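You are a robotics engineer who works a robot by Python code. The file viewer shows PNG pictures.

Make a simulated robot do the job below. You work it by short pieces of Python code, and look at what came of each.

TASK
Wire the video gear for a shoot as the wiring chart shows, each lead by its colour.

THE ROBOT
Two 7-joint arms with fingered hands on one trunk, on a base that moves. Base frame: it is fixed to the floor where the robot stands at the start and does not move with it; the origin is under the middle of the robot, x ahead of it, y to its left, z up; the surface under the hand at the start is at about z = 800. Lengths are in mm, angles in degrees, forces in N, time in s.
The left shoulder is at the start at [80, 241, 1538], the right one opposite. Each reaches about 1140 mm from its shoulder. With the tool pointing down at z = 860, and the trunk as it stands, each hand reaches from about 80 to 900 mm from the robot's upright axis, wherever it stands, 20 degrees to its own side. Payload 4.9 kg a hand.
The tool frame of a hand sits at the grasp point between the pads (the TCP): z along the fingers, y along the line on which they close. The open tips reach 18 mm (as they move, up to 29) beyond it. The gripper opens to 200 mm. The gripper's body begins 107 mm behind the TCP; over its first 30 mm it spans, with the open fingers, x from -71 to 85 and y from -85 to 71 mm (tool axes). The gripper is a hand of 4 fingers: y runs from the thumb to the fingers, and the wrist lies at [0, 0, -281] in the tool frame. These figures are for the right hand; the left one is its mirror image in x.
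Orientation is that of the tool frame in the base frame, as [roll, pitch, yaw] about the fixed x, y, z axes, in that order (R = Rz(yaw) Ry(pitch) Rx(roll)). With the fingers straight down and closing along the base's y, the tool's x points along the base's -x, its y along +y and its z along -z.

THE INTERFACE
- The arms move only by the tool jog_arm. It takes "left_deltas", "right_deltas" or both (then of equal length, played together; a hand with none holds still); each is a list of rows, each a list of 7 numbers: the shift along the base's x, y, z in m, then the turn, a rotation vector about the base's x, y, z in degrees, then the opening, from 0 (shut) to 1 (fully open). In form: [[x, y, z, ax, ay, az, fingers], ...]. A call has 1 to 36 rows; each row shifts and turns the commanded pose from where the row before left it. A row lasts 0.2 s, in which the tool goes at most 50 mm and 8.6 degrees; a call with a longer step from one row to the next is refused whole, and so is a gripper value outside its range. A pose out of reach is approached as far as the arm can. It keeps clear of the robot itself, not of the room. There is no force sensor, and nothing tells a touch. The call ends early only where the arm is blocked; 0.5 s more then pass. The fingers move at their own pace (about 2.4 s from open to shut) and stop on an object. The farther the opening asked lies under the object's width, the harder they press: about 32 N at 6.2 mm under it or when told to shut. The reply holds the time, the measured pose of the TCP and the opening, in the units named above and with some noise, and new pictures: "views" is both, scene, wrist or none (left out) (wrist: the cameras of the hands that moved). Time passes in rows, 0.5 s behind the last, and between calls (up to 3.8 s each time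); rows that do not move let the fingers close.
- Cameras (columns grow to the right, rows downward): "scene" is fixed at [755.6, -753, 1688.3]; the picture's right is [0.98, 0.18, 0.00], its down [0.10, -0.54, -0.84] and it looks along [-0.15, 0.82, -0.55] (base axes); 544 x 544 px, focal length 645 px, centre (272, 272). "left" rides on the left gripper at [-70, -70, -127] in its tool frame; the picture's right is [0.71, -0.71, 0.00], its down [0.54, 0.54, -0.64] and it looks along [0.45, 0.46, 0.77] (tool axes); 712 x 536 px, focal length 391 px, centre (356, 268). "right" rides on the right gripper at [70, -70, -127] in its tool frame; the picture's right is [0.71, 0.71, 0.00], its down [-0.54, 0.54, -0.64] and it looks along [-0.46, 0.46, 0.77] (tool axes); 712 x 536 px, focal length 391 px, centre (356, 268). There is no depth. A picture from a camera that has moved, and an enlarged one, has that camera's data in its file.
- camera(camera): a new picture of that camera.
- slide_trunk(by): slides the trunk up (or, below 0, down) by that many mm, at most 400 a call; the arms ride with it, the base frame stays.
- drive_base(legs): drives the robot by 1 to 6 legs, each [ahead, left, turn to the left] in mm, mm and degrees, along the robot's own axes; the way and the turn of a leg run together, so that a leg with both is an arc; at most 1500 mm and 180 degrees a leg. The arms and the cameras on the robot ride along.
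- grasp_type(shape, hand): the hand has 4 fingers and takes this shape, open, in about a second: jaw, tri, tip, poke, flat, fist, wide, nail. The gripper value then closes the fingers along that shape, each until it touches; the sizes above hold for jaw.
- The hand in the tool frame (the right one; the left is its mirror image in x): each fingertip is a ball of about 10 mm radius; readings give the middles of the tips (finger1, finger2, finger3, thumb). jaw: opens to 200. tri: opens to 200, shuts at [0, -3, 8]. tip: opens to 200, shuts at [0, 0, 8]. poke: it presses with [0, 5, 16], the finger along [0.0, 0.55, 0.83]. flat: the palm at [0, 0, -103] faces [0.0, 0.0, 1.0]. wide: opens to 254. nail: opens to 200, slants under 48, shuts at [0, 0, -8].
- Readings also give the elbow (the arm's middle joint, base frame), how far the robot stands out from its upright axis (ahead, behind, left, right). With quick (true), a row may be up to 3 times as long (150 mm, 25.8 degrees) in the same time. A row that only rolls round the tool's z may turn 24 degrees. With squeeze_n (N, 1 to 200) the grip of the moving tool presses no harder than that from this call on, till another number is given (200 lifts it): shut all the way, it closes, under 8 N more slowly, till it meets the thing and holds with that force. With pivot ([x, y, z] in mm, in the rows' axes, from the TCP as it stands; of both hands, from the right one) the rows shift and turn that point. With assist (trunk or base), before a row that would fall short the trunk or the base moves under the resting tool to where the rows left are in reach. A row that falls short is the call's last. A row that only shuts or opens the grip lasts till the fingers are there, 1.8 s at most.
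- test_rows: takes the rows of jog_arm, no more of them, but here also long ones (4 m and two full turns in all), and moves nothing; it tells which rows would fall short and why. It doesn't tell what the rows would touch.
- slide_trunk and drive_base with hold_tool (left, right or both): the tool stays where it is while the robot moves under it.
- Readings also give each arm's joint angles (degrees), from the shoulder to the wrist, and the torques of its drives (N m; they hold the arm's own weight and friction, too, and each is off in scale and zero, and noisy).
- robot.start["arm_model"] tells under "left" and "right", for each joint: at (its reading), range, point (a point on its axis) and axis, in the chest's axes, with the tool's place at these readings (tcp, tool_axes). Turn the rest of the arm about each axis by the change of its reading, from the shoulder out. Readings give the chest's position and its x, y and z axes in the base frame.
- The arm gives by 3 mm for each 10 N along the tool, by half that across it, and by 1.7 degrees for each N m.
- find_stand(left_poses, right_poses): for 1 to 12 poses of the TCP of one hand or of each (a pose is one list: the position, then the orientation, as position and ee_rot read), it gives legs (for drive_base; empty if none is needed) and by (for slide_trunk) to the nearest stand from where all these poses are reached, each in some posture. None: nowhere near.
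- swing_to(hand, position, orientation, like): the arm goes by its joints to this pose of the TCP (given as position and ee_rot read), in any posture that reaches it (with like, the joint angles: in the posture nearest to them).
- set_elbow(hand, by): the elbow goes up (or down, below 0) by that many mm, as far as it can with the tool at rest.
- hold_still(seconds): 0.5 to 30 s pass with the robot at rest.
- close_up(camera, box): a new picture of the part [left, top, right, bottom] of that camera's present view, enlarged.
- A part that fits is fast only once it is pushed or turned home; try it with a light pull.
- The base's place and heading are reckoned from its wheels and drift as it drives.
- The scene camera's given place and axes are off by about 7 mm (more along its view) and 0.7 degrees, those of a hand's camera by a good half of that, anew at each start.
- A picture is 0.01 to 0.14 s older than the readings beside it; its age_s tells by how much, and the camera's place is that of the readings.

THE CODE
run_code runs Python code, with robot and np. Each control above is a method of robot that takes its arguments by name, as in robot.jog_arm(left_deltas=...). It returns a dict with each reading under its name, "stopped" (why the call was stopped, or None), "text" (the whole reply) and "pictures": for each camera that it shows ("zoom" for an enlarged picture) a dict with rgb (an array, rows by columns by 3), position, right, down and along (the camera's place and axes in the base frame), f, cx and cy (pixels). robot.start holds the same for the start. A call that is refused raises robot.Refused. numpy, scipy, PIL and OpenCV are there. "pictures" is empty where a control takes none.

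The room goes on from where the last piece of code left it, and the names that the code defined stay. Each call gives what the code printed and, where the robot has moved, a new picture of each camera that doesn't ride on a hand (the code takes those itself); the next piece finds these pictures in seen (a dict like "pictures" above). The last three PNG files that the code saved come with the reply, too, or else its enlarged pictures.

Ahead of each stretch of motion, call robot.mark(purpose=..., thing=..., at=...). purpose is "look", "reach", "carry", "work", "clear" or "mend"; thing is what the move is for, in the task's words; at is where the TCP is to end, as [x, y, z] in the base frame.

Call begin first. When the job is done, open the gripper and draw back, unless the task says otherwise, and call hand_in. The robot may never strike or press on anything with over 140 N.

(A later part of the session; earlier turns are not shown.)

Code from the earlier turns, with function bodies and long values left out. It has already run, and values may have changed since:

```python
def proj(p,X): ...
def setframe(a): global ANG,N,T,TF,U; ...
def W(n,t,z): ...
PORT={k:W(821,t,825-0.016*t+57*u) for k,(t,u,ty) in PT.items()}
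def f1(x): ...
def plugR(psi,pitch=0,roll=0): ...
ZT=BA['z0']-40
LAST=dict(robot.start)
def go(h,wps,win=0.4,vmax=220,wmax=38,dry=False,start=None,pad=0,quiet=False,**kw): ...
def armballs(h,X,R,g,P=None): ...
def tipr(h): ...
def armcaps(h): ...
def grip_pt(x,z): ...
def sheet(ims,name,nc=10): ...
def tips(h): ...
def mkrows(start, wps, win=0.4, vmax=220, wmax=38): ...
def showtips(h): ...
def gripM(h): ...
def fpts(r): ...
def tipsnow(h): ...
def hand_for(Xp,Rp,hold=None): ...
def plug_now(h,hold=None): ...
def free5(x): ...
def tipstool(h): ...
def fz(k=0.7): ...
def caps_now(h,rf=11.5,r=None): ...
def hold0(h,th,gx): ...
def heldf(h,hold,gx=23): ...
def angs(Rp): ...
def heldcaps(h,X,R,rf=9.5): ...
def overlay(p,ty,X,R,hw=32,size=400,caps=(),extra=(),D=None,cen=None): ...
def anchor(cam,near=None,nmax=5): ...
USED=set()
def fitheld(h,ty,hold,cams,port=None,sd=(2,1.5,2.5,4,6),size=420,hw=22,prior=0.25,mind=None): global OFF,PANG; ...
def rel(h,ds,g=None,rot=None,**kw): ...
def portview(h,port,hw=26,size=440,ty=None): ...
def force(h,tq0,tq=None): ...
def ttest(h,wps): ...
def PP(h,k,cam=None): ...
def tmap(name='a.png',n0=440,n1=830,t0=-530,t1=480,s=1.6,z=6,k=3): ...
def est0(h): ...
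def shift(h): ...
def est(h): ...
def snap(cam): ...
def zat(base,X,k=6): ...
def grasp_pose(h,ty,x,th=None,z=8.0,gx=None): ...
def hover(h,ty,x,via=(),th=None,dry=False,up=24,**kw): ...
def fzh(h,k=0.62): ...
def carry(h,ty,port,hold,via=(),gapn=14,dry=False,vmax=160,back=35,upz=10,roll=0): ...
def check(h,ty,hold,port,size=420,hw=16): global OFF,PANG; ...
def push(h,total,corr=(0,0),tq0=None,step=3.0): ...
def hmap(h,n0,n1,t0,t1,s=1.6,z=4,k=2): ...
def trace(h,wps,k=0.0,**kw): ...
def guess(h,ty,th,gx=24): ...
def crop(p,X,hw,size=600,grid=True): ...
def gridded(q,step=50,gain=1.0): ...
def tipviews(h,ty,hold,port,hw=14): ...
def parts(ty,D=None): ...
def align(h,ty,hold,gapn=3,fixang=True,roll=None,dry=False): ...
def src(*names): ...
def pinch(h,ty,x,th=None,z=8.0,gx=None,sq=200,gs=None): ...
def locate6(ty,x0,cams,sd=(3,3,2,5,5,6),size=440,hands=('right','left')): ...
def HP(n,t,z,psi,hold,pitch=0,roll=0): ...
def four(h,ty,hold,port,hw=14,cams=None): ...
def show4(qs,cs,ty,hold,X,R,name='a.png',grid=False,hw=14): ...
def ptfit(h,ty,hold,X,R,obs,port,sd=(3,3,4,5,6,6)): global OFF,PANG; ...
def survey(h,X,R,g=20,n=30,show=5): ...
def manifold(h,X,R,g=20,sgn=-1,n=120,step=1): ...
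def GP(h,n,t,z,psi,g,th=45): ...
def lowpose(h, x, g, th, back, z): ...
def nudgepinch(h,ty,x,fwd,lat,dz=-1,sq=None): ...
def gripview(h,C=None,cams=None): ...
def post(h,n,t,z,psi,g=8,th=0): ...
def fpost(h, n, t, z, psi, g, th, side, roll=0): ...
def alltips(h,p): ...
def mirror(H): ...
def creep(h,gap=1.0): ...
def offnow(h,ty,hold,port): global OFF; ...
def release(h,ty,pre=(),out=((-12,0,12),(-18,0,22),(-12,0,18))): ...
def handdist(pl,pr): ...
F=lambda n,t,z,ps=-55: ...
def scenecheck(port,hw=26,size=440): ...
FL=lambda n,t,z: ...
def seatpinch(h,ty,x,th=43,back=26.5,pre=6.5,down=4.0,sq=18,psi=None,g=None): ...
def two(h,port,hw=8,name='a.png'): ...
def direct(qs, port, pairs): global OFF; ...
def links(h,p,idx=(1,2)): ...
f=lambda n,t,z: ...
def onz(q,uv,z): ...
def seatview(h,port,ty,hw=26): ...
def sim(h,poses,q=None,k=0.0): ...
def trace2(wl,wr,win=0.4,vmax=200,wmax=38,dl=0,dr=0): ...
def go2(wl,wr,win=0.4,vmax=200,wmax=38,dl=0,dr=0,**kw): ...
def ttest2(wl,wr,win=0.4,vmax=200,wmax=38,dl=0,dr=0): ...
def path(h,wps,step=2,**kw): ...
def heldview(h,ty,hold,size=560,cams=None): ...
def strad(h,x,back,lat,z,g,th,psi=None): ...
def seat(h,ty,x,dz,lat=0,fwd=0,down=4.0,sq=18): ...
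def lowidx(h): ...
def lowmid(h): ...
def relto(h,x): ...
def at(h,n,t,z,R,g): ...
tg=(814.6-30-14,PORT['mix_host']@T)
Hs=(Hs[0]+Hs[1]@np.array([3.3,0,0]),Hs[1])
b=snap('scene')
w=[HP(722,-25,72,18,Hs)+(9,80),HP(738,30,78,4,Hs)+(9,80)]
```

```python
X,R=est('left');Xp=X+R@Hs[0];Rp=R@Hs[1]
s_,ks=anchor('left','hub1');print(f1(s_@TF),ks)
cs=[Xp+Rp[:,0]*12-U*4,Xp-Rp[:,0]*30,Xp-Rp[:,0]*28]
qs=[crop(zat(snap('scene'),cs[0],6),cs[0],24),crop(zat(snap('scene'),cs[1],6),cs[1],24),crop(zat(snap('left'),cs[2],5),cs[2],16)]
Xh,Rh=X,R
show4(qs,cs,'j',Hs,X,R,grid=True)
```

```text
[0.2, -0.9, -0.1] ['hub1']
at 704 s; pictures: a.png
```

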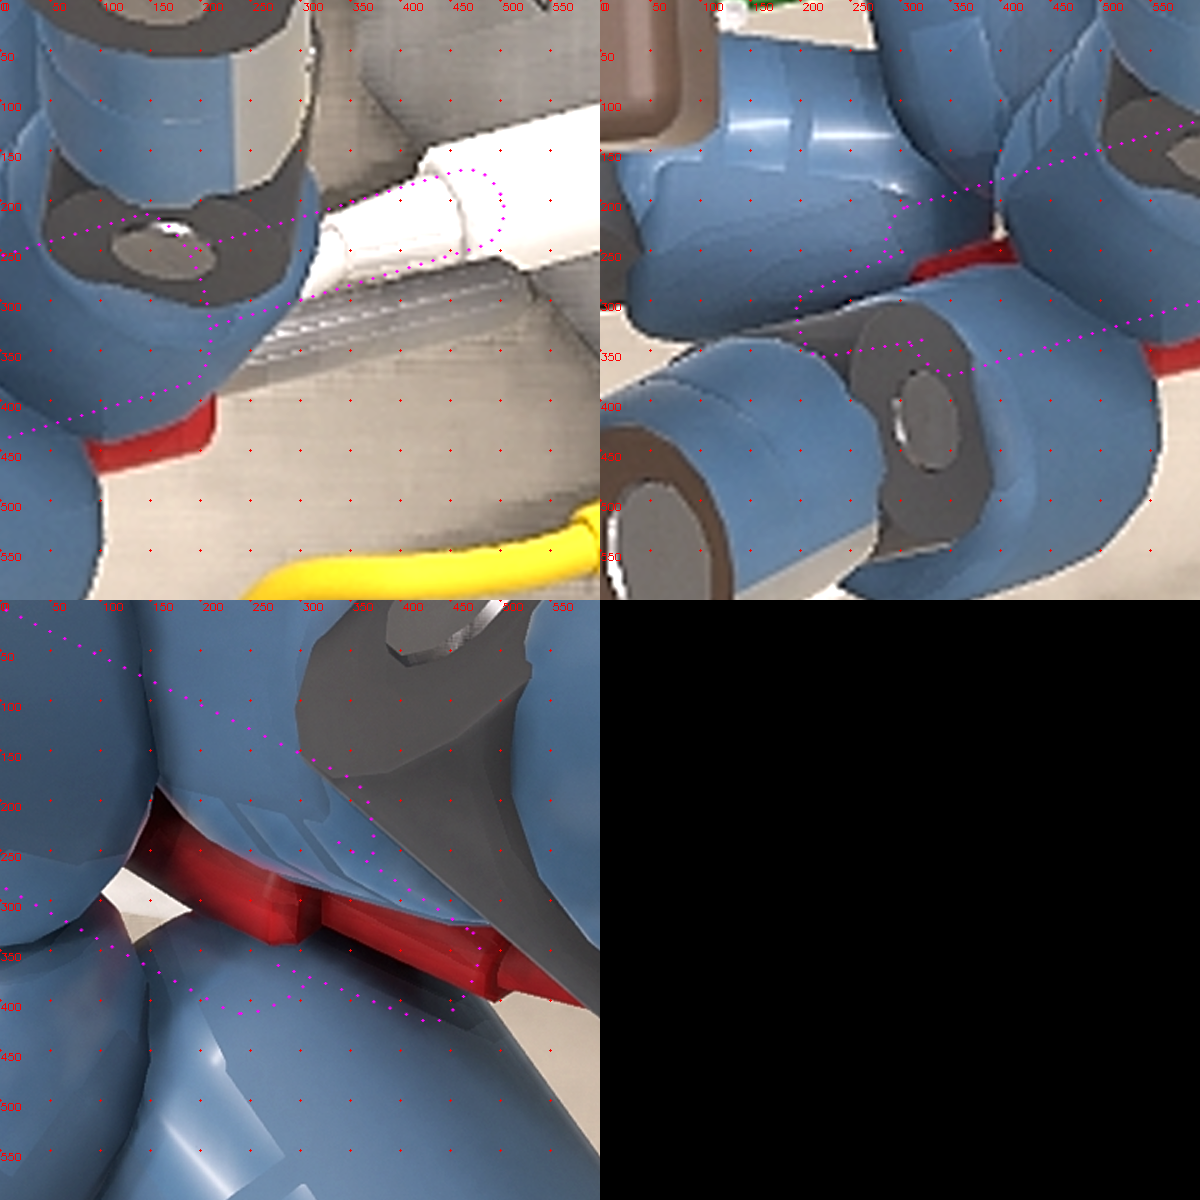

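```python
def silline(q,Xp,Rp,r,sgn):
    v=q['position']-Xp;v=Rp.T@v;e=np.array([0,-v[2],v[1]]);e=e/np.linalg.norm(e);e=e*np.sign(e[2])*sgn*r
    return [tuple(e),tuple(e+[-28,0,0])]
obs=[(qs[0],(30,0,0),(535,287),5),(qs[0],[(0,0,0),(30,0,0)],(300,337),4),(qs[0],silline(qs[0],Xp,Rp,7,-1),(110,473),3),(qs[1],silline(qs[1],Xp,Rp,7,1),(350,249),3),
     (qs[2],silline(qs[2],Xp,Rp,7,1),(190,309),4),(qs[2],silline(qs[2],Xp,Rp,7,1),(125,267),4),(qs[2],(-37.6,0,0),(505,355),10)]
Hs1=ptfit('left','j',Hs,Xh,Rh,obs,'mix_host',sd=(3,1.5,5,5,6,6))
print([f1(Hs1[1].T@(np.array(t)-Hs1[0])) for t in LAST['left_fingertips']])
show4(qs,cs,'j',Hs1,Xh,Rh)
```

```text
x [0.1, 0.0, -5.3, -7.4, 1.5, 0.1] res [-0.3, -0.4, -0.5, 0.1, -0.4, 0.1, 0.1, -0.3, -0.2] sd [0.8, 1.0, 0.9, 1.4, 1.1, 5.9] 
tip-port [-47.9, -321.7, 33.5] [-3.3, 1.3, 0.2]
[[-16.5, -10.1, 20.4], [-18.4, 5.9, 21.6], [-29.1, 10.7, 9.6], [-27.4, -14.9, 7.3]]
at 704 s; pictures: a.png
```

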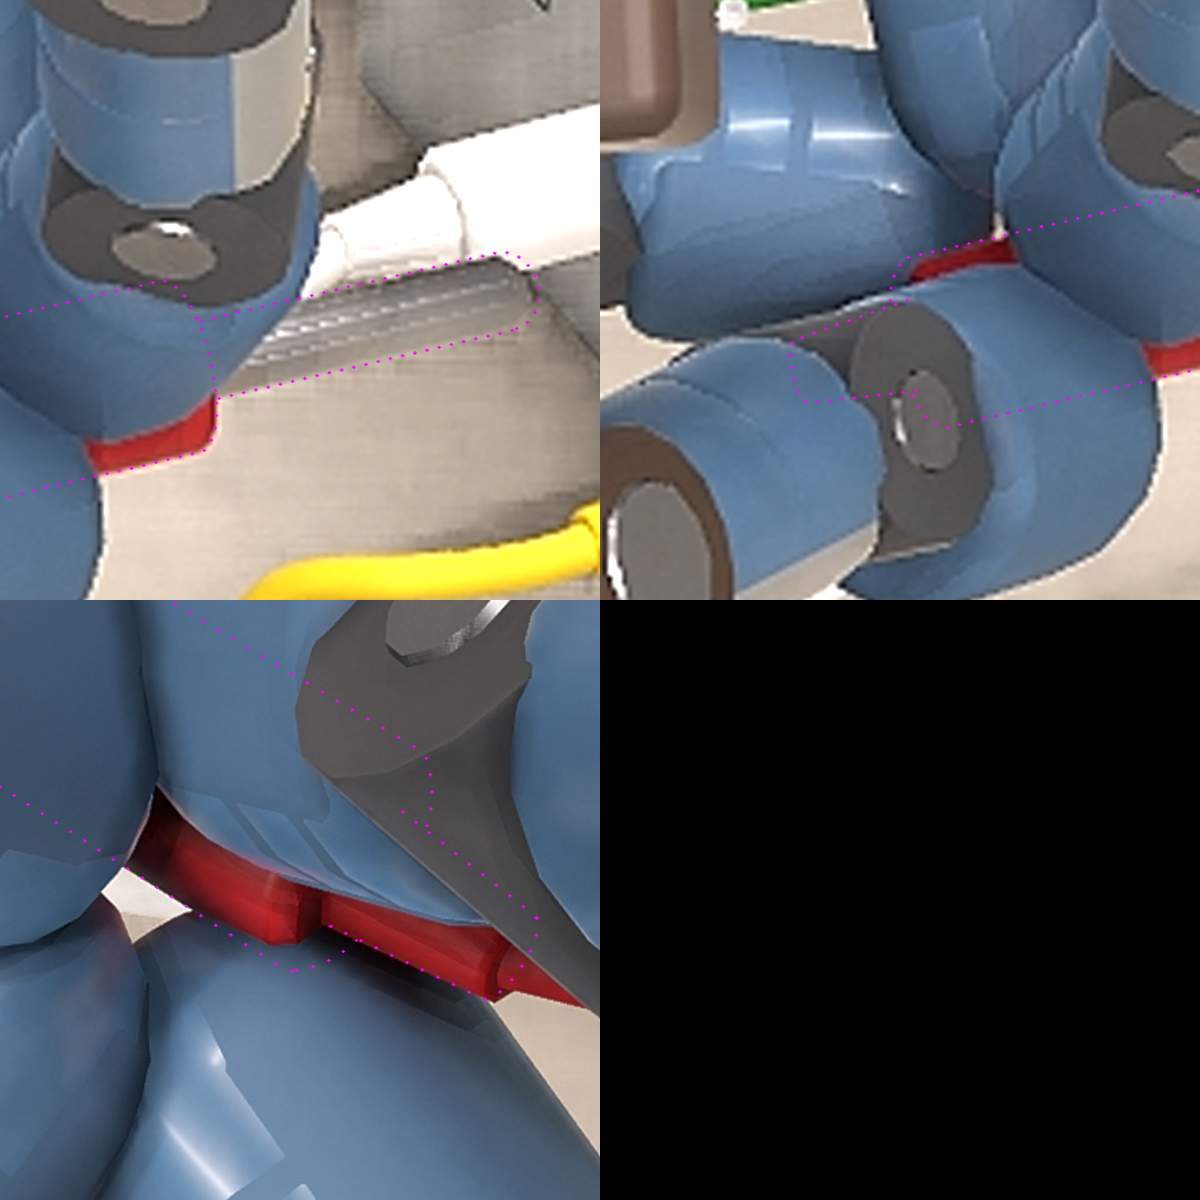

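```python
Hs=Hs1
car=[HP(728,140,84,0,Hs)+(9,110),HP(712,250,102,0,Hs)+(9,110),HP(690,362,88,3,Hs)+(9,110),HP(735,tg[1]+4,54,0,Hs)+(9,80),HP(tg[0],tg[1],40,0,Hs)+(9,50)]
path('left',car,step=3)
```

```text
[ 71. -35. -34. 137. -13. -65.  35.] 0 elb [ 128.  -72. 1025.] wr [ 526.   14. 1101.] (81, 'finger', 'row')
[ 72. -34. -29. 139.  -7. -68.  32.] 0 elb [ 138.  -64. 1017.] wr [ 525.   53. 1107.] (84, 'finger', 'row')
[ 74. -31. -22. 140.   0. -73.  28.] 0 elb [ 158.  -50. 1004.] wr [ 523.  112. 1117.] (91, 'finger', 'row')
[ 76. -27. -14. 141.   9. -78.  22.] 0 elb [182. -31. 991.] wr [ 515.  176. 1127.] (102, 'finger', 'row')
[ 79. -22.  -7. 139.  17. -82.  17.] 0 elb [209.  -9. 979.] wr [ 505.  238. 1133.] (107, 'finger', 'mixer')
[ 82. -18.  -1. 135.  23. -84.  12.] 0 elb [232.  13. 971.] wr [ 493.  296. 1125.] (114, 'palm', 'lwall')
[ 82. -15.   0. 130.  25. -83.  10.] 0 elb [248.  32. 966.] wr [ 505.  326. 1107.] (85, 'palm', 'lwall')
[ 81. -13.  -2. 125.  23. -80.  10.] 0 elb [259.  44. 963.] wr [ 539.  326. 1084.] (73, 'finger', 'mixer')
[ 80. -11.  -4. 122.  21. -78.  12.] 0 elb [269.  54. 962.] wr [ 564.  323. 1074.] (48, 'finger', 'mixer')
['every row is in reach'] 25
at 704 s; pictures: scene
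```

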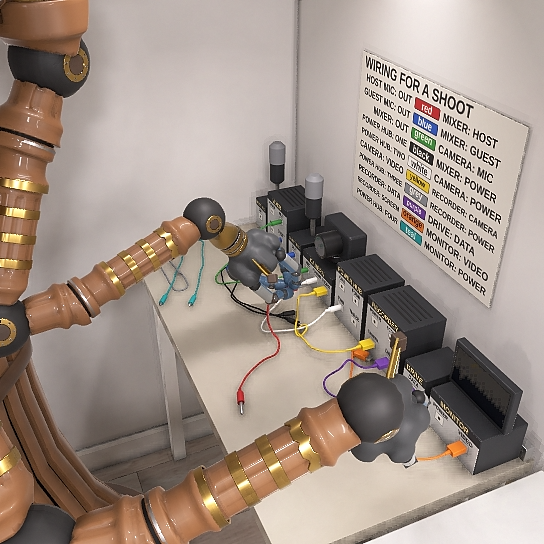

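```python
car=[HP(728,140,84,0,Hs)+(9,110),HP(712,250,102,0,Hs)+(9,110),HP(690,362,88,3,Hs,0,-2)+(9,110),HP(735,tg[1]+4,54,0,Hs,0,-7)+(9,80),HP(tg[0],tg[1],40,0,Hs,0,-7)+(9,50)]
print(ttest('left',car))
go('left',car);showtips('left')
def three(port,hold):
    global qs,cs,Xh,Rh
    s_,ks=anchor('left',port);print(f1(s_@TF),ks);X,R=est('left');X=X+s_;Xp=X+R@hold[0];Rp=R@hold[1]
    cs=[Xp+Rp[:,0]*14,Xp-Rp[:,0]*30,Xp-Rp[:,0]*28];p=zat(snap('left'),cs[2],5);p['position']=p['position']+s_
    qs=[crop(zat(snap('scene'),cs[0],6),cs[0],24),crop(zat(snap('scene'),cs[1],6),cs[1],24),crop(p,cs[2],16)];Xh,Rh=X,R
    show4(qs,cs,'j',hold,X,R,grid=True)
three('mix_host',Hs);tmap('b.png',440,830,-60,480,2);sheet([snap('left')['rgb']],'c.png')
```

```text
['every row is in reach']
left t 709.4 stop None gap 19.5 q [ 78.  -9.   0. 121.  28. -82.  14.] elb [283.  72. 958.] tq [-1.15, 12.04, -2.0, 15.1, 1.11, 1.28, 0.18]
  err [1.3, -1.2, 0.3] [ 0.   0.  -0.1]
  tips [[-10.2, -1.8, 3.3], [0.5, 10.3, 2.5], [15.7, 3.8, 5.2], [-0.3, -16.3, 5.9]] 
  in table frame [[755.4, 340.0, 61.8], [753.5, 356.0, 61.1], [742.8, 359.3, 48.6], [744.4, 333.7, 49.4]]
[0.0, 0.0, 0.0] []
at 710 s; pictures: scene, a.png, b.png, c.png
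```

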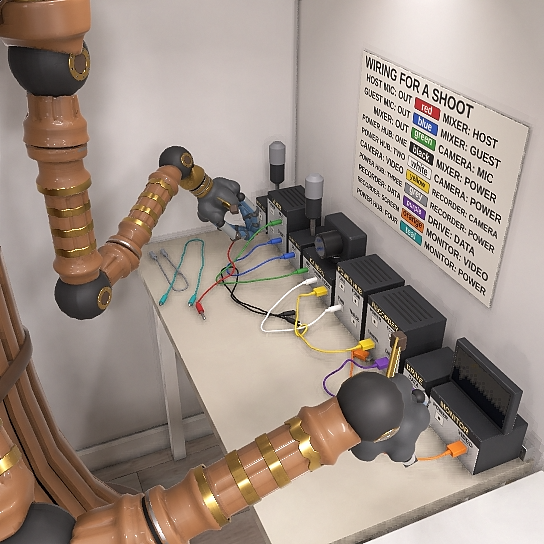

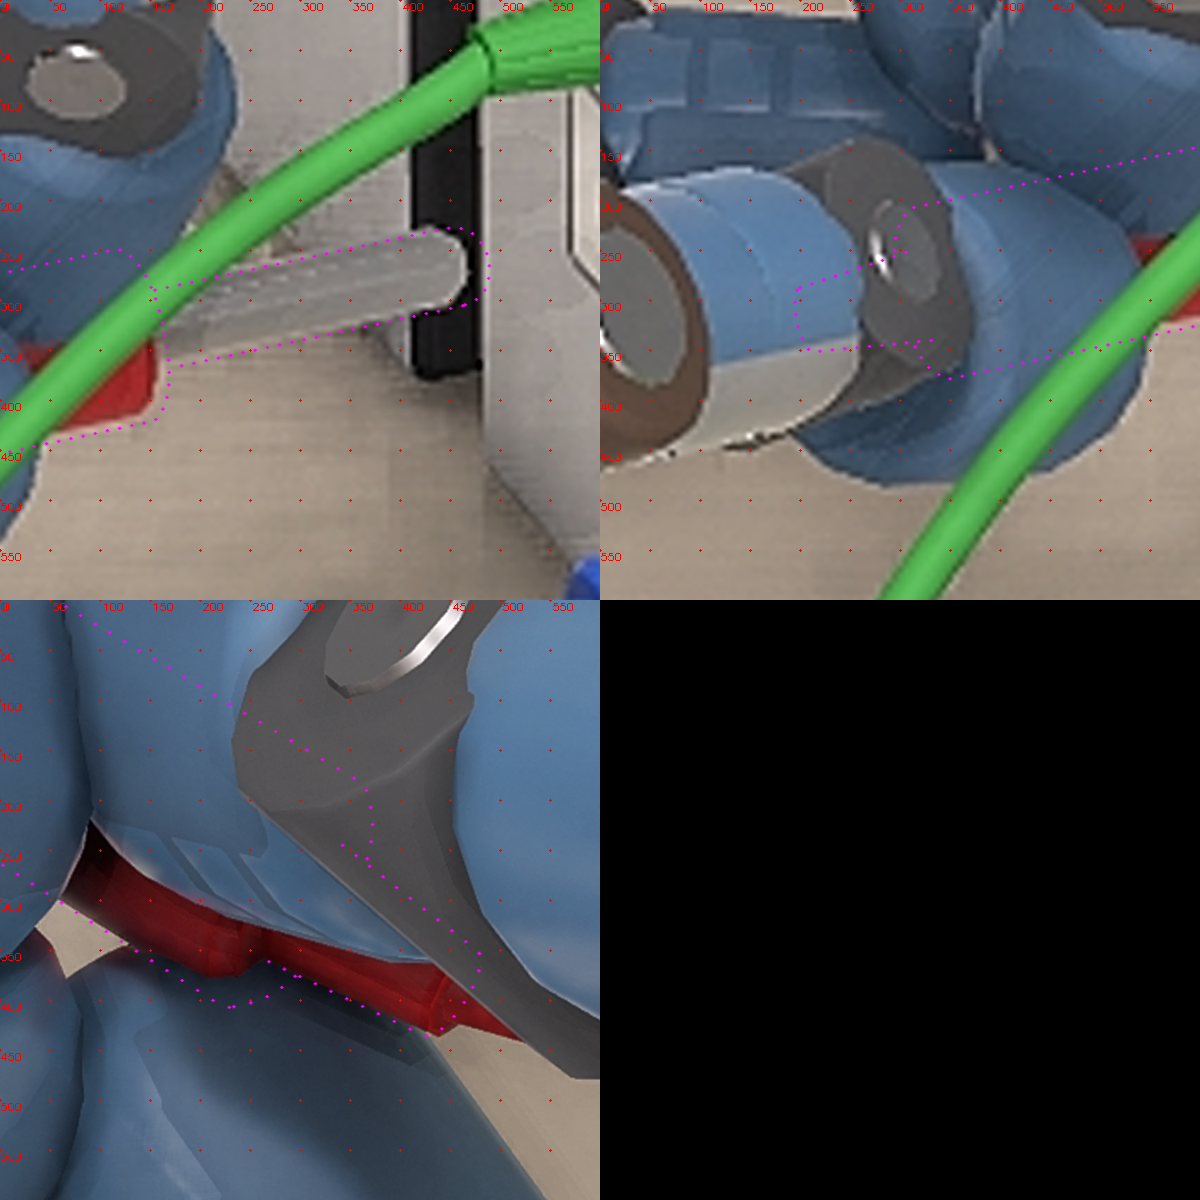

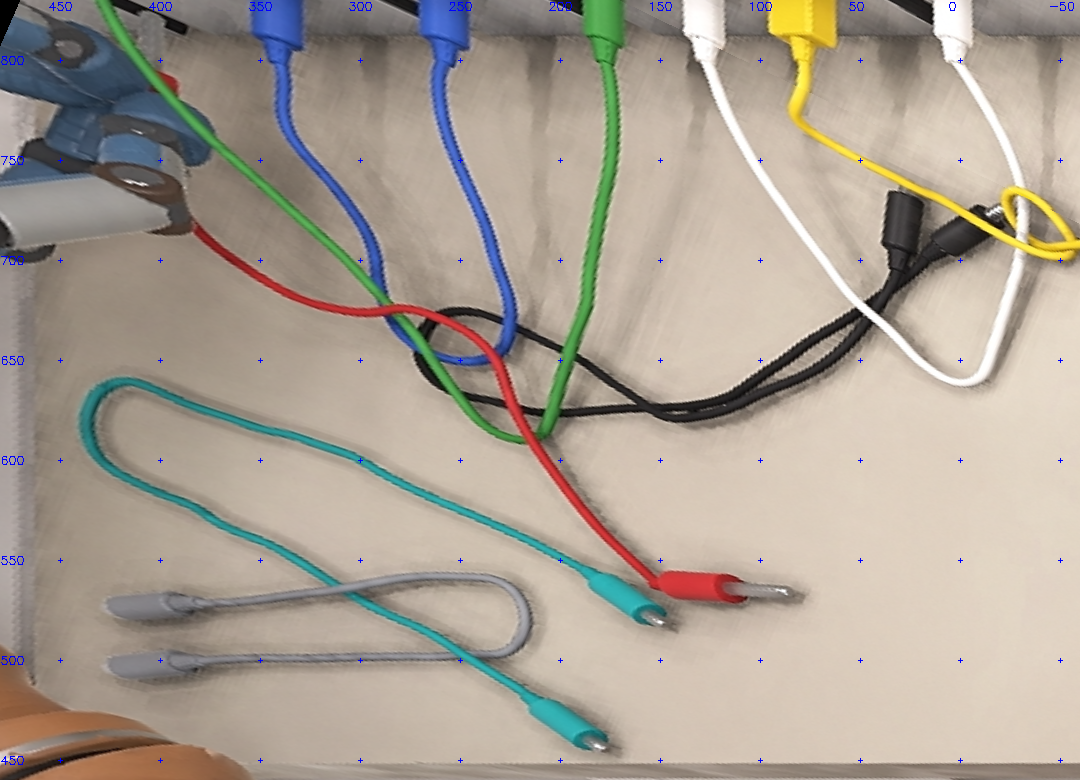

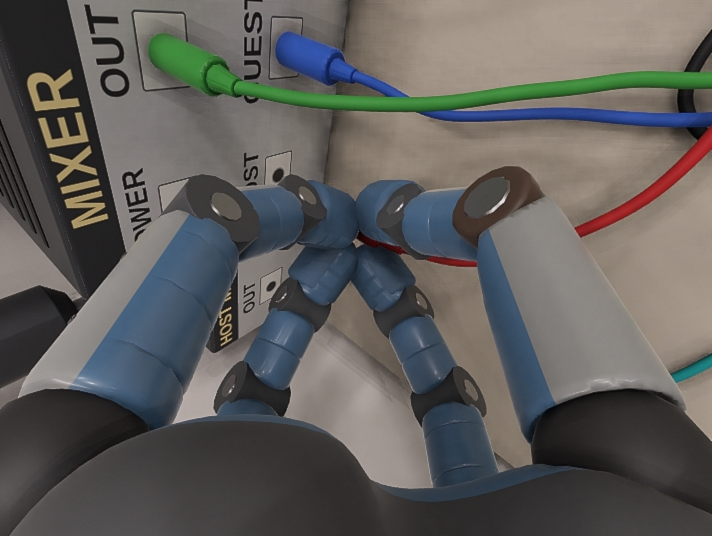

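```python
b=snap('left');qa=[crop(zat(b,PORT[k],6),PORT[k],10) for k in ('mix_host','host')]
qa.append(crop(zat(snap('scene'),PORT['mix_host'],6),PORT['mix_host'],20))
sheet([gridded(q,gain=1.1) for q in qa],'a.png',nc=3);print([f1(proj(q,PORT[k])) for q,k in zip(qa,('mix_host','host','mix_host'))])
```

```text
[[300.0, 300.0], [300.0, 300.0], [300.0, 300.0]]
at 710 s; pictures: a.png
```

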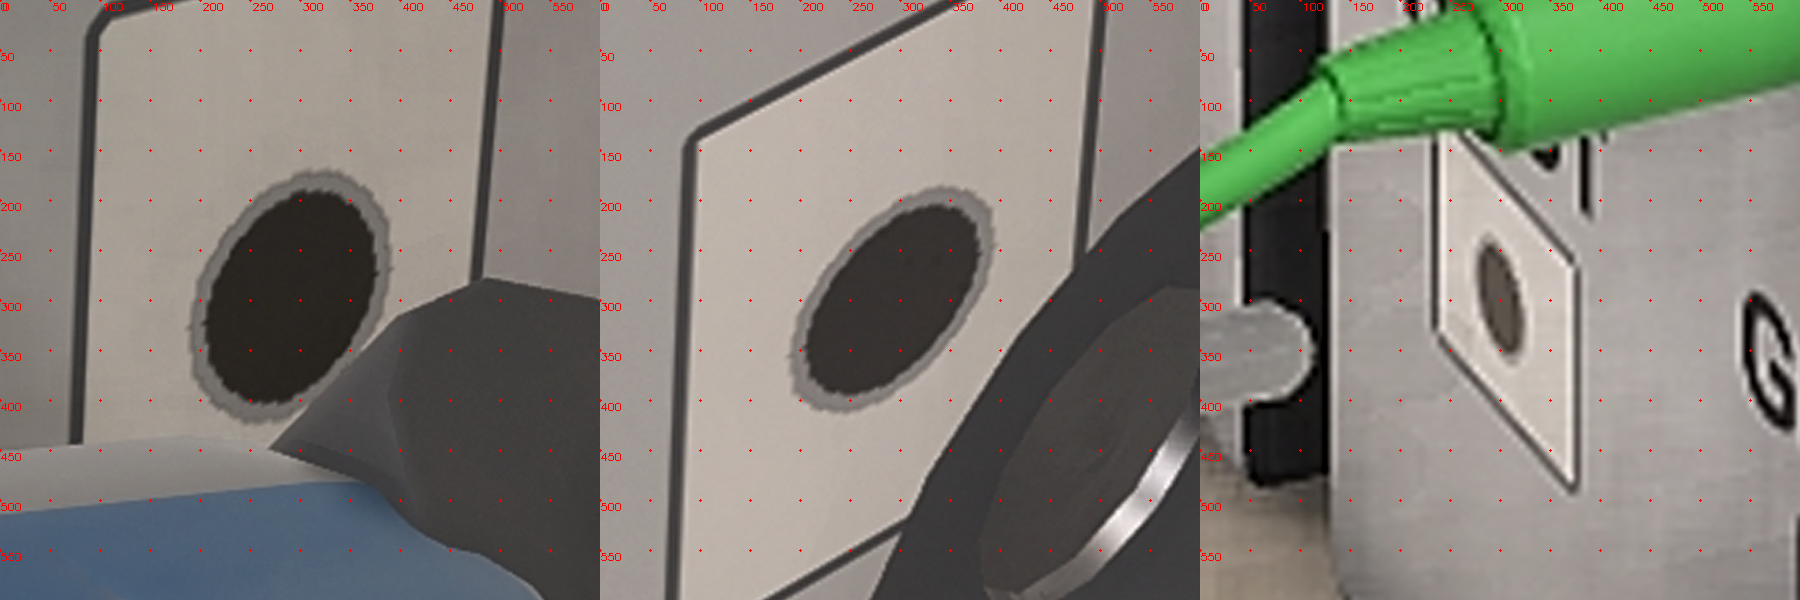

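```python
Xp=Xh+Rh@Hs[0];Rp=Rh@Hs[1]
obs=[(qs[0],(30,0,0),(467,267),4),(qs[0],[(0,0,0),(30,0,0)],(250,306),4),(qs[0],silline(qs[0],Xp,Rp,7,-1),(70,430),3),
     (qs[2],silline(qs[2],Xp,Rp,7,1),(130,342),4),(qs[2],silline(qs[2],Xp,Rp,7,1),(65,298),4),(qs[2],(-37.1,0,0),(442,388),8)]
Hs1=ptfit('left','j',Hs,Xh,Rh,obs,'mix_host',sd=(1.5,1.5,1.5,2.5,2,6))
print([f1(Hs1[1].T@(np.array(t)-Hs1[0])) for t in LAST['left_fingertips']])
show4(qs,cs,'j',Hs1,Xh,Rh)
```

```text
x [-1.6, -1.8, 1.6, 1.3, -1.5, -2.8] res [0.4, -0.6, -0.4, 1.0, -0.3, -0.7, 0.6, -0.2] sd [0.5, 0.8, 0.7, 1.0, 0.7, 6.1] 
tip-port [-14.3, -1.9, 0.6] [1.0, -1.6, -9.8]
[[-15.6, -9.3, 18.6], [-17.2, 6.6, 20.5], [-27.4, 12.2, 8.5], [-26.3, -13.2, 5.0]]
at 710 s; pictures: a.png
```

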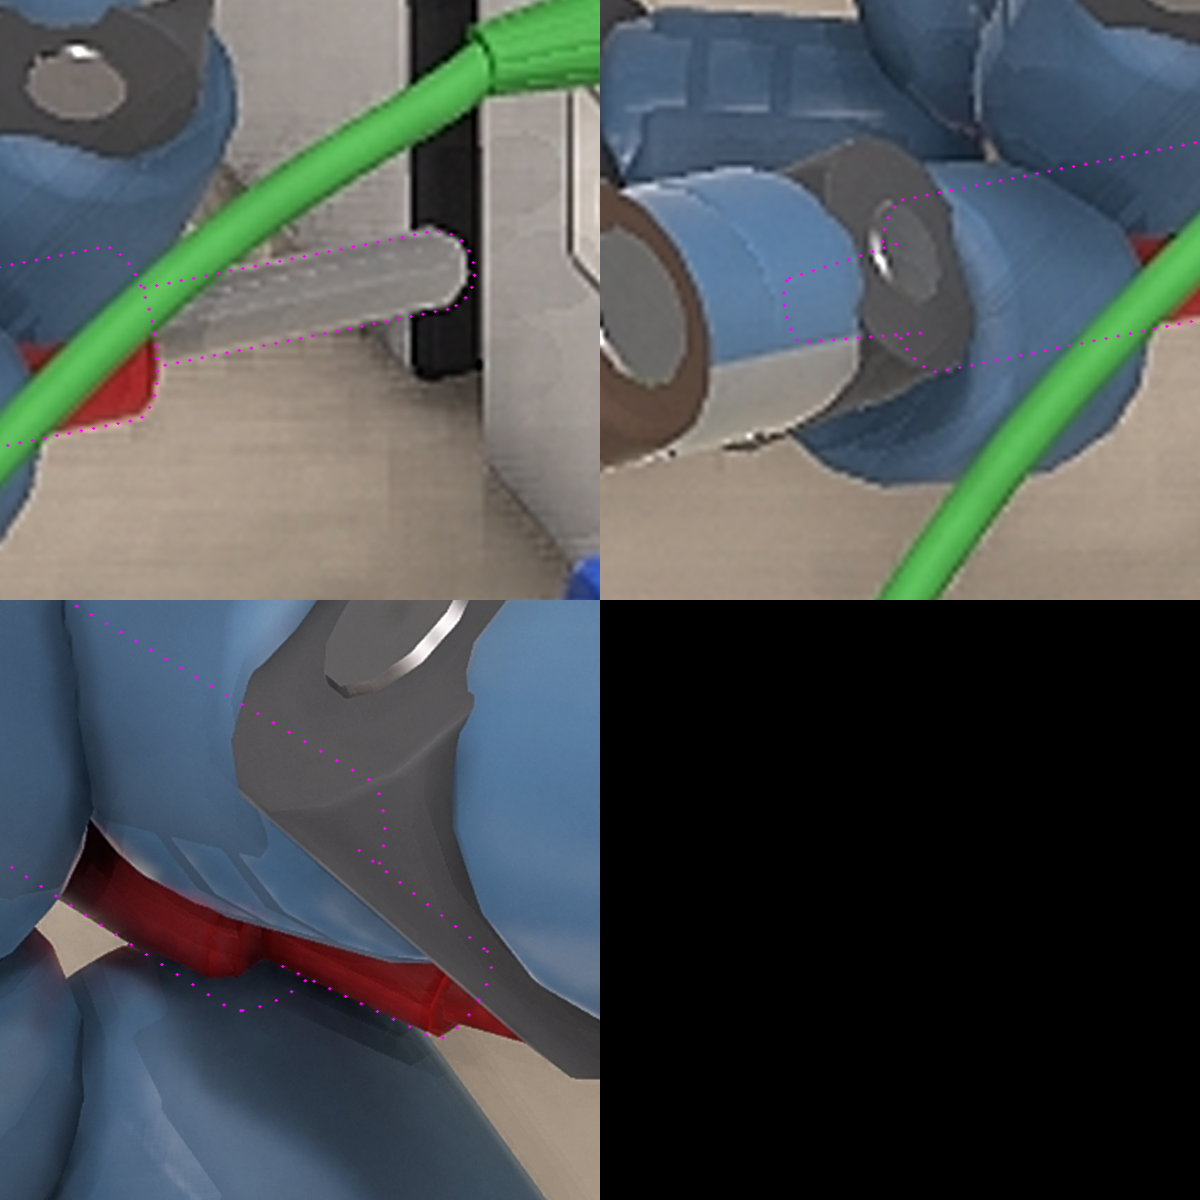

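```python
Hs=Hs1
align('left','j',Hs,2.0)
X,R=est('left');Xp=X+R@Hs[0];Rp=R@Hs[1];tip=Xp+Rp[:,0]*30;print(f1((tip-PORT['mix_host'])@TF),angs(Rp))
b=snap('left');qa=[crop(zat(b,PORT['host'],6),PORT['host'],10),crop(zat(snap('scene'),PORT['mix_host']-N*3,6),PORT['mix_host']-N*3,10)]
sheet([gridded(q,gain=1.1) for q in qa],'a.png',nc=3);print(f1(proj(qa[1],PORT['mix_host'])),f1(proj(qa[1],tip)),[f1(proj(qa[1],PORT['mix_host']+TF[:,i])-proj(qa[1],PORT['mix_host'])) for i in range(3)],[f1(proj(qa[0],PORT['host']+TF[:,i])-300) for i in range(3)])
```

```text
[-0.6, 1.6, -0.3] [0.0, 0.2, -10.1]
[382.6, 282.3] [346.2, 271.5] [[27.5, -5.9], [-11.9, -13.5], [-0.1, -26.2]] [[-19.7, -16.3], [-1.9, 21.8], [-23.2, 12.7]]
at 711 s; pictures: scene, a.png
```

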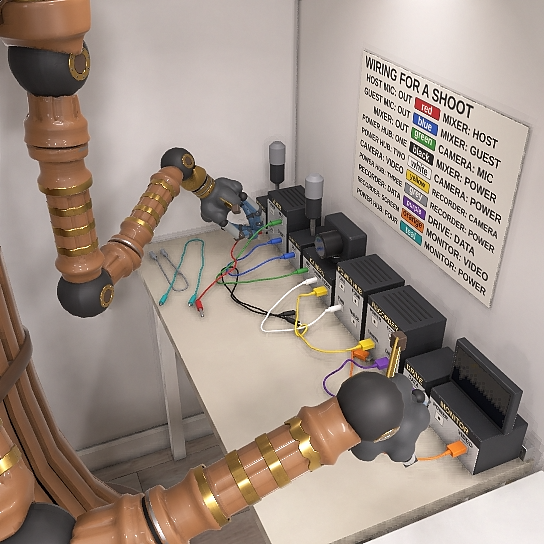

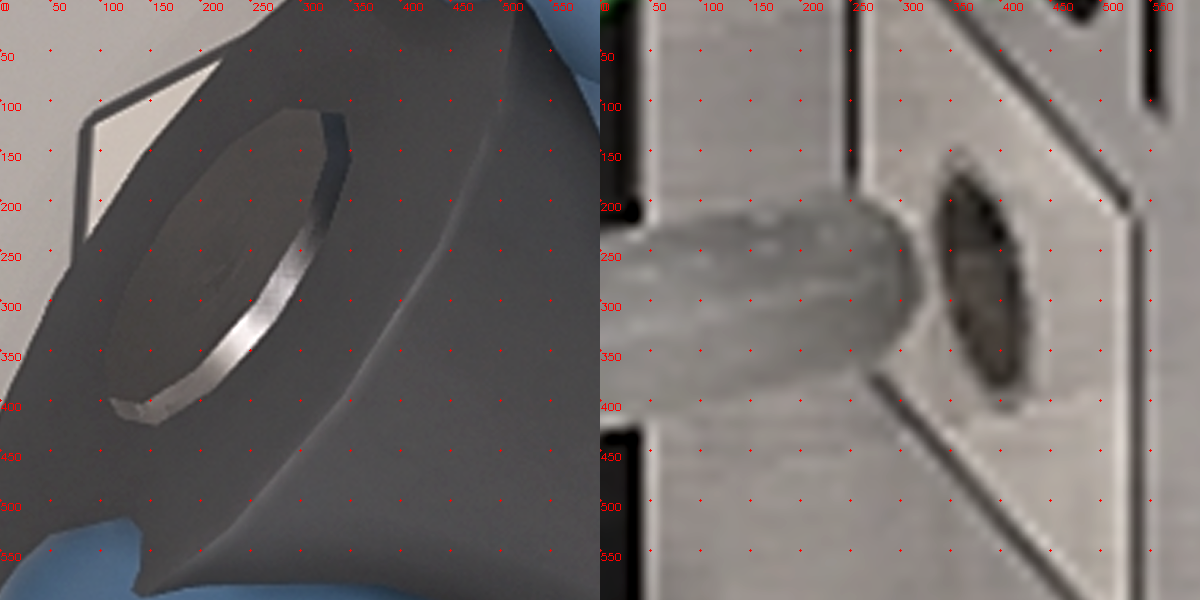

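```python
robot.mark(purpose='work',thing='push the red plug into the mixer host socket',at=[float(v) for v in est('left')[0]+N*33])
TQ0=LAST['left_joint torques'];X0=est('left')[0]
push('left',10,corr=(-1.1,-0.1),step=2.5)
print(f1((est('left')[0]-X0)@TF))
sheet([gridded(crop(zat(snap('scene'),PORT['mix_host']-N*14,6),PORT['mix_host']-N*14,24),gain=1.1)],'a.png')
```

```text
left t 712.2 stop None gap 19.5 tq [-0.74, 13.09, -1.84, 15.21, 1.17, 1.38, 0.19] 
  tips [[-10.2, -1.8, 3.3], [0.5, 10.3, 2.5], [15.7, 3.8, 5.2], [-0.3, -16.3, 5.9]]
  force [-0.1, 0.5, 0.5]
[7.9, -1.4, 0.1]
at 712 s; pictures: scene, a.png
```

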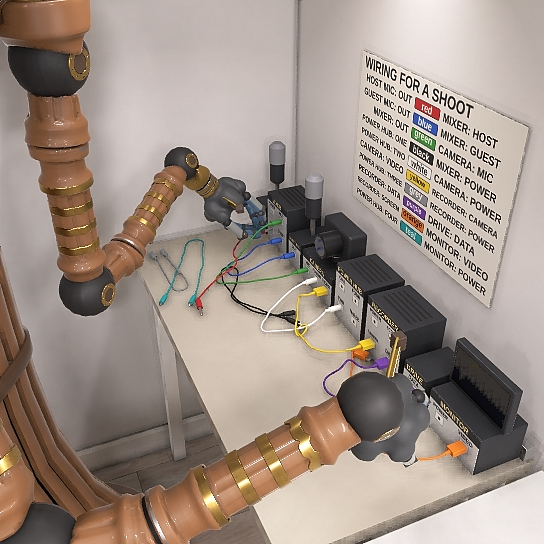

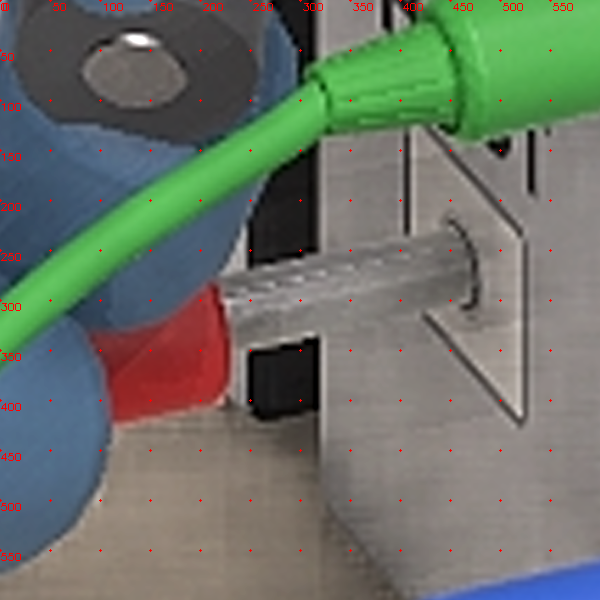

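```python
push('left',27.5,step=4)
print(f1((est('left')[0]-X0)@TF))
seatview('left','mix_host','j')
```

```text
left t 714.0 stop None gap 18.0 tq [-3.87, 17.39, -5.15, 13.17, 1.9, 2.48, 0.13] 
  tips [[-8.9, -2.1, 2.1], [0.5, 8.9, 3.4], [14.6, 4.0, 5.5], [0.3, -12.6, 4.7]]
  force [10.7, 0.4, -4.6]
[32.6, -1.2, 2.0]
at 714 s; pictures: scene, a.png
```

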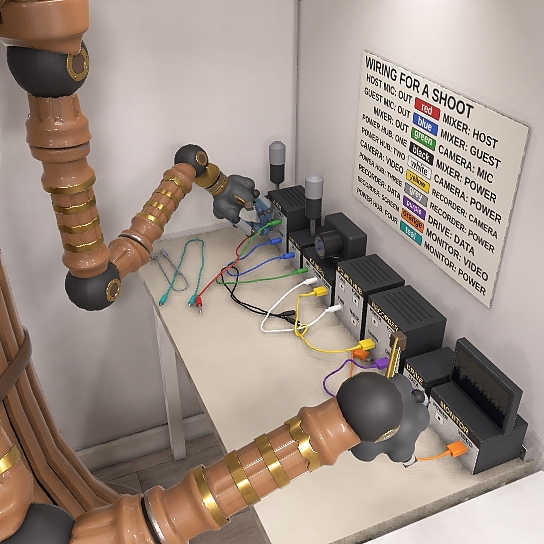

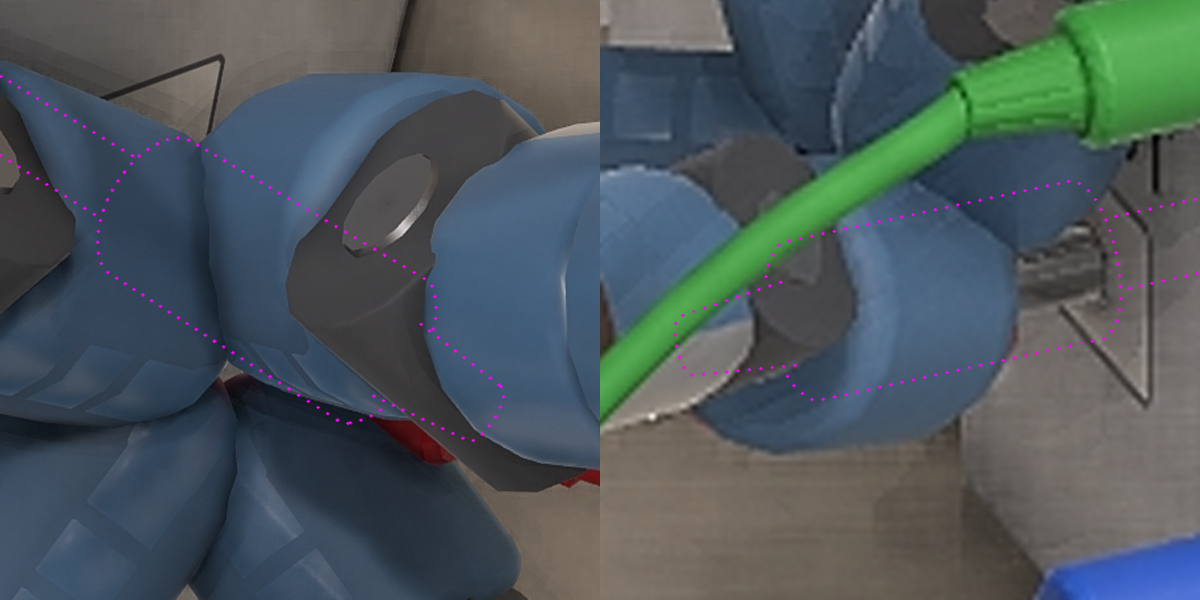

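```python
showtips('left')
robot.mark(purpose='mend',thing='red plug in the mixer host socket',at=[float(v) for v in est('left')[0]])
rel('left',[[-3,0,1,0,0,0,30],[-3,0,0,0,0,0,30],[-3,0,-2,0,0,0,30],[-2,0,-3,0,0,0,30],[0,0,0,0,0,0,30]])
showtips('left')
ims=[]
for c in ('left','scene'):
    b=snap(c);C=PORT['mix_host']-N*22;p=zat(b,C,3 if c=='left' else 6)
    ims.append(overlay(p,'j',PORT['mix_host']-N*9.5,plugR(0),hw=34,size=600,cen=C))
sheet(ims,'a.png')
```

```text
tips [[-8.9, -2.1, 2.1], [0.5, 8.9, 3.4], [14.6, 4.0, 5.5], [0.3, -12.6, 4.7]] 
  in table frame [[799.2, 343.6, 61.5], [799.3, 358.0, 59.4], [790.0, 362.1, 48.3], [790.7, 340.3, 50.7]]
left t 715.2 stop None gap 30.5 tq [-3.97, 16.1, -4.91, 15.54, 2.53, 2.0, 0.09] 
  tips [[-23.8, 0.5, 8.1], [-0.2, 24.4, 8.6], [25.0, -0.3, 8.4], [0.0, -25.0, 7.9]]
  tips [[-23.8, 0.5, 8.1], [-0.2, 24.4, 8.6], [25.0, -0.3, 8.4], [0.0, -25.0, 7.9]] 
  in table frame [[804.1, 338.6, 61.3], [800.9, 371.7, 56.6], [774.8, 366.1, 33.6], [778.4, 331.5, 38.8]]
at 715 s; pictures: scene, a.png
```

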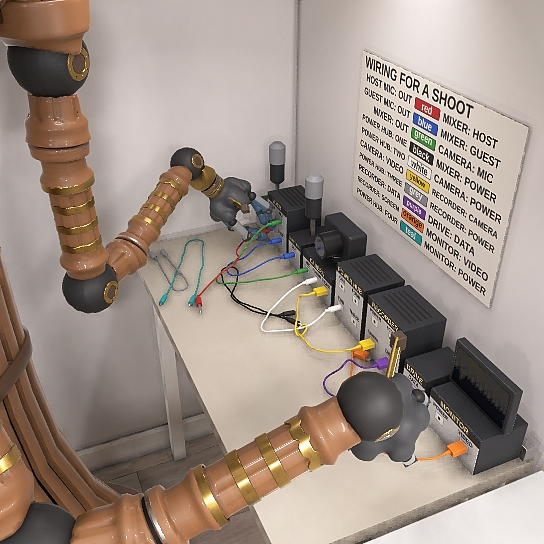

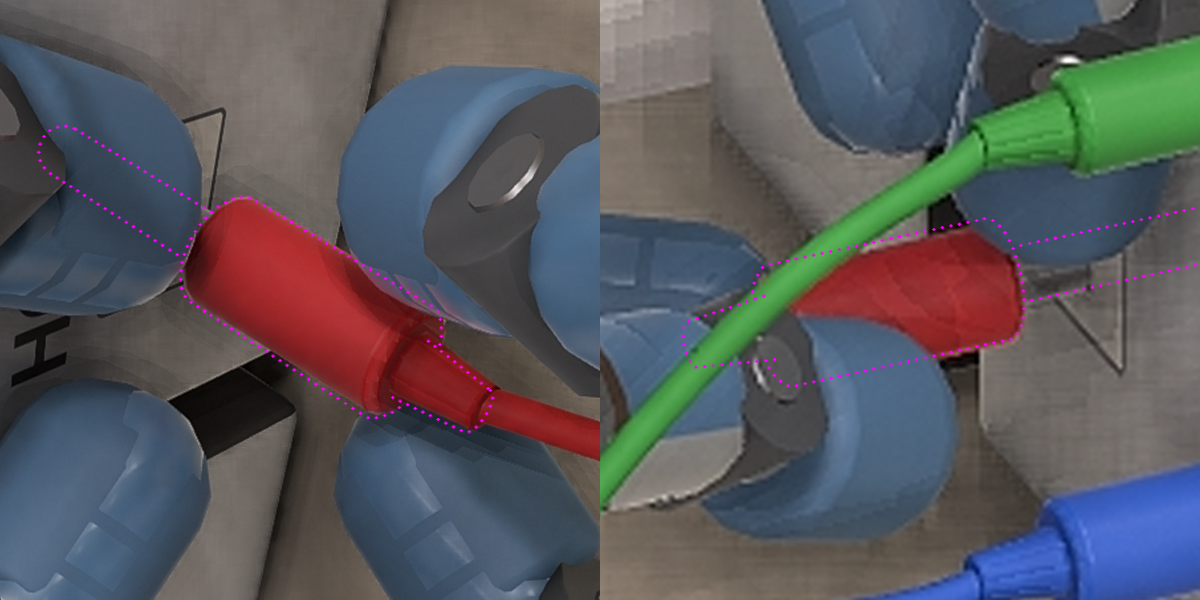

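```python
rel('left',[[-5.5,-0.7,1.2,0,0,0,30],[-0.5,0,0,0,0,0,9],[0,0,0,0,0,0,9],[0,0,0,0,0,0,9]],squeeze_n=20)
showtips('left');print(force('left',TQ0))
robot.mark(purpose='work',thing='push the red plug into the mixer host socket',at=[float(v) for v in est('left')[0]+N*11])
X1=est('left')[0];push('left',14.5,step=3);print(f1((est('left')[0]-X1)@TF));showtips('left')
seatview('left','mix_host','j')
```

```text
left t 716.9 stop None gap 25.4 tq [-2.31, 15.22, -3.5, 16.33, 2.16, 1.51, 0.08] 
  tips [[-9.0, -2.1, -0.7], [1.9, 9.4, 0.8], [19.0, 1.5, 6.0], [0.7, -17.0, 5.0]]
  tips [[-9.0, -2.1, -0.7], [1.9, 9.4, 0.8], [19.0, 1.5, 6.0], [0.7, -17.0, 5.0]] 
  in table frame [[784.5, 343.1, 58.1], [784.0, 358.8, 55.1], [773.7, 362.0, 38.9], [775.8, 336.4, 43.0]]
[1.3, -1.8, 3.0]
left t 718.3 stop None gap 25.1 tq [-5.71, 22.52, -6.96, 17.47, 3.43, 4.34, 0.18] 
  tips [[-7.5, -4.4, -0.2], [2.0, 6.7, -0.6], [19.0, 1.5, 6.0], [0.0, -18.0, 5.4]]
  force [16.3, 0.3, 1.8]
[9.1, 0.4, 0.9]
  tips [[-7.5, -4.4, -0.2], [2.0, 6.7, -0.6], [19.0, 1.5, 6.0], [0.0, -18.0, 5.4]] 
  in table frame [[792.0, 342.5, 56.9], [790.9, 357.1, 56.0], [782.6, 362.4, 39.8], [785.0, 335.6, 43.7]]
at 718 s; pictures: scene, a.png
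```

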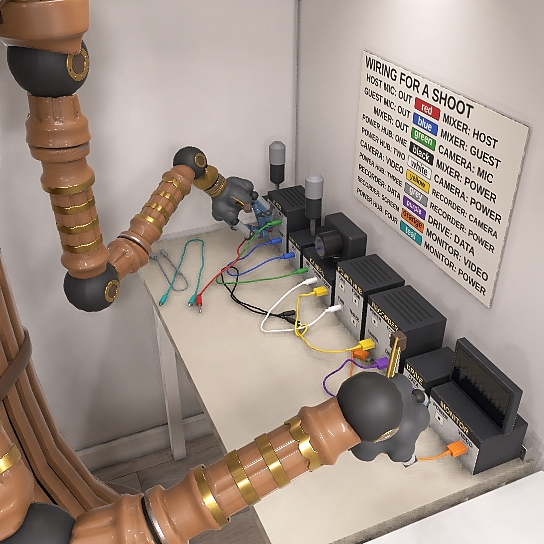

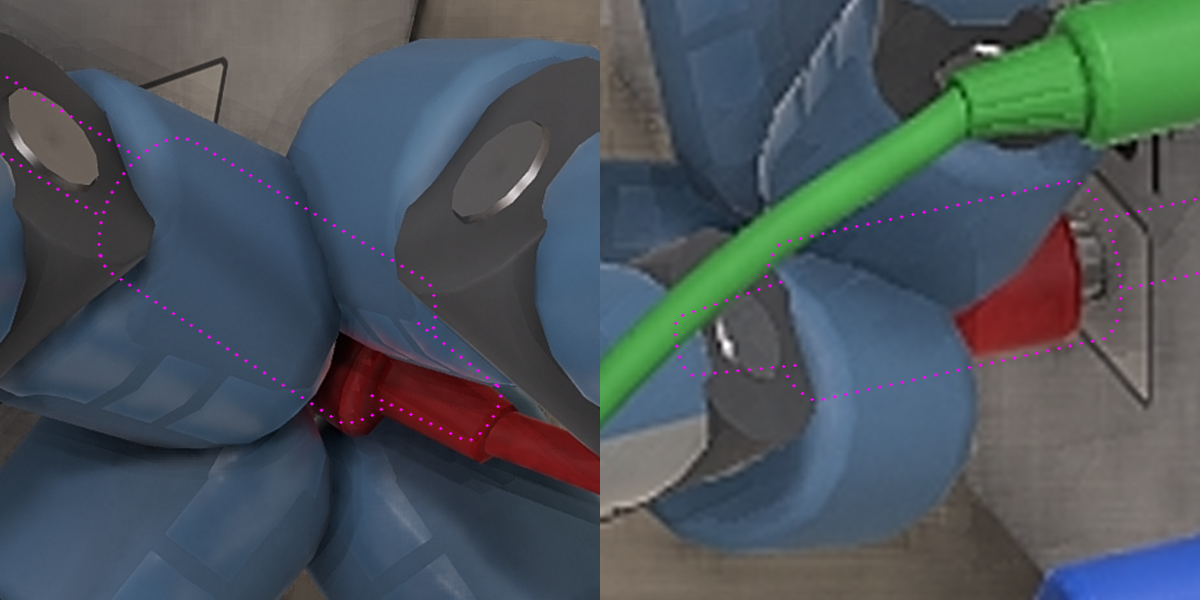

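```python
X,R=est('left');pv=[float(v) for v in (PORT['mix_host']-N*20-X)]
rel('left',[[1.5,0,-0.3,3,0,0],[1.5,0,-0.3,-3,0,0],[1.2,0,0,0,0,0],[0,0,0,0,0,0]],pivot=pv)
print(force('left',TQ0),f1((est('left')[0]-X1)@TF))
seatview('left','mix_host','j')
```

```text
left t 719.1 stop None gap 25.1 tq [-6.13, 22.03, -6.96, 17.07, 3.39, 4.39, 0.21] 
  tips [[-7.5, -4.4, -0.2], [2.9, 7.1, -0.4], [19.0, 1.5, 6.0], [0.0, -18.0, 5.4]]
[17.1, 0.3, 0.8] [12.4, 0.6, 0.4]
at 719 s; pictures: scene, a.png
```

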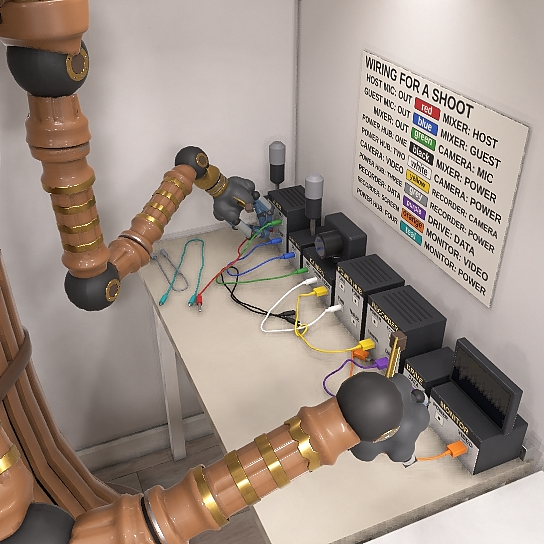

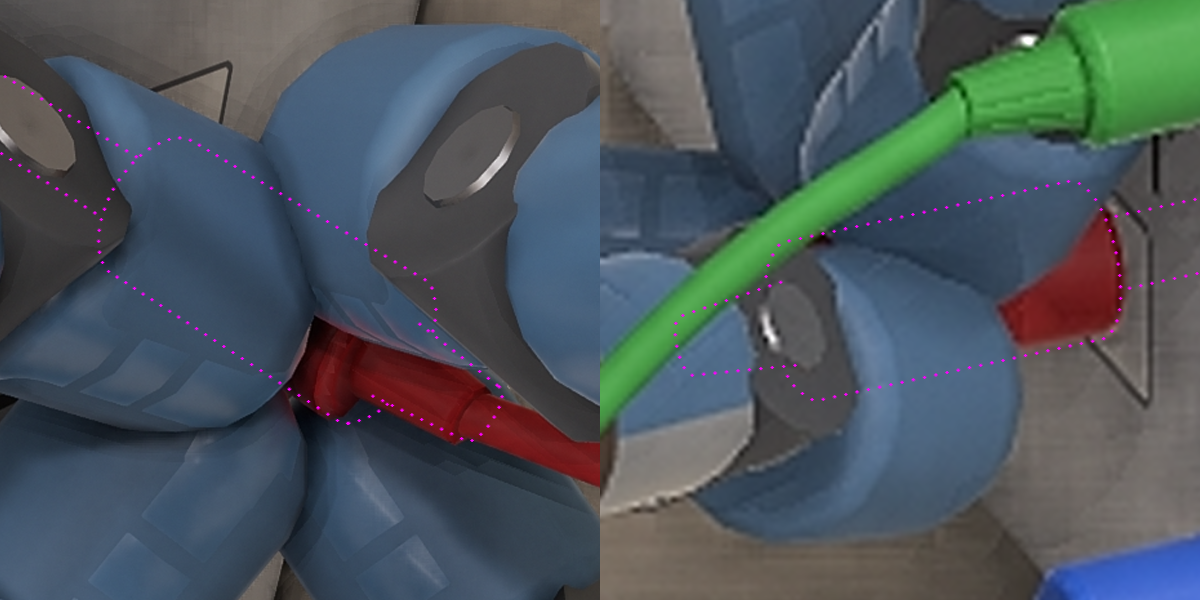

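```python
robot.mark(purpose='clear',thing='red plug in the mixer host socket',at=[float(v) for v in est('left')[0]+TF@np.array([-70,12,55])])
release('left','j',pre=[(-4,0,0)],out=((-12,4,12),(-20,6,22),(-18,4,18)))
USED.add('mix_host') if isinstance(USED,set) else USED.append('mix_host')
sheet(portview('left','mix_host',size=450)+[scenecheck('mix_out',size=450)],'a.png',nc=4)
tmap('b.png',440,700,40,330,4)
```

```text
left t 721.4 stop None gap 30.3 tq [-1.64, 13.17, -1.91, 14.04, 1.07, 1.21, 0.22] 
  tips [[-24.3, 0.0, 8.1], [0.2, 25.5, 7.8], [25.2, -0.2, 7.7], [0.0, -24.2, 8.5]]
at 721 s; pictures: scene, a.png, b.png
```

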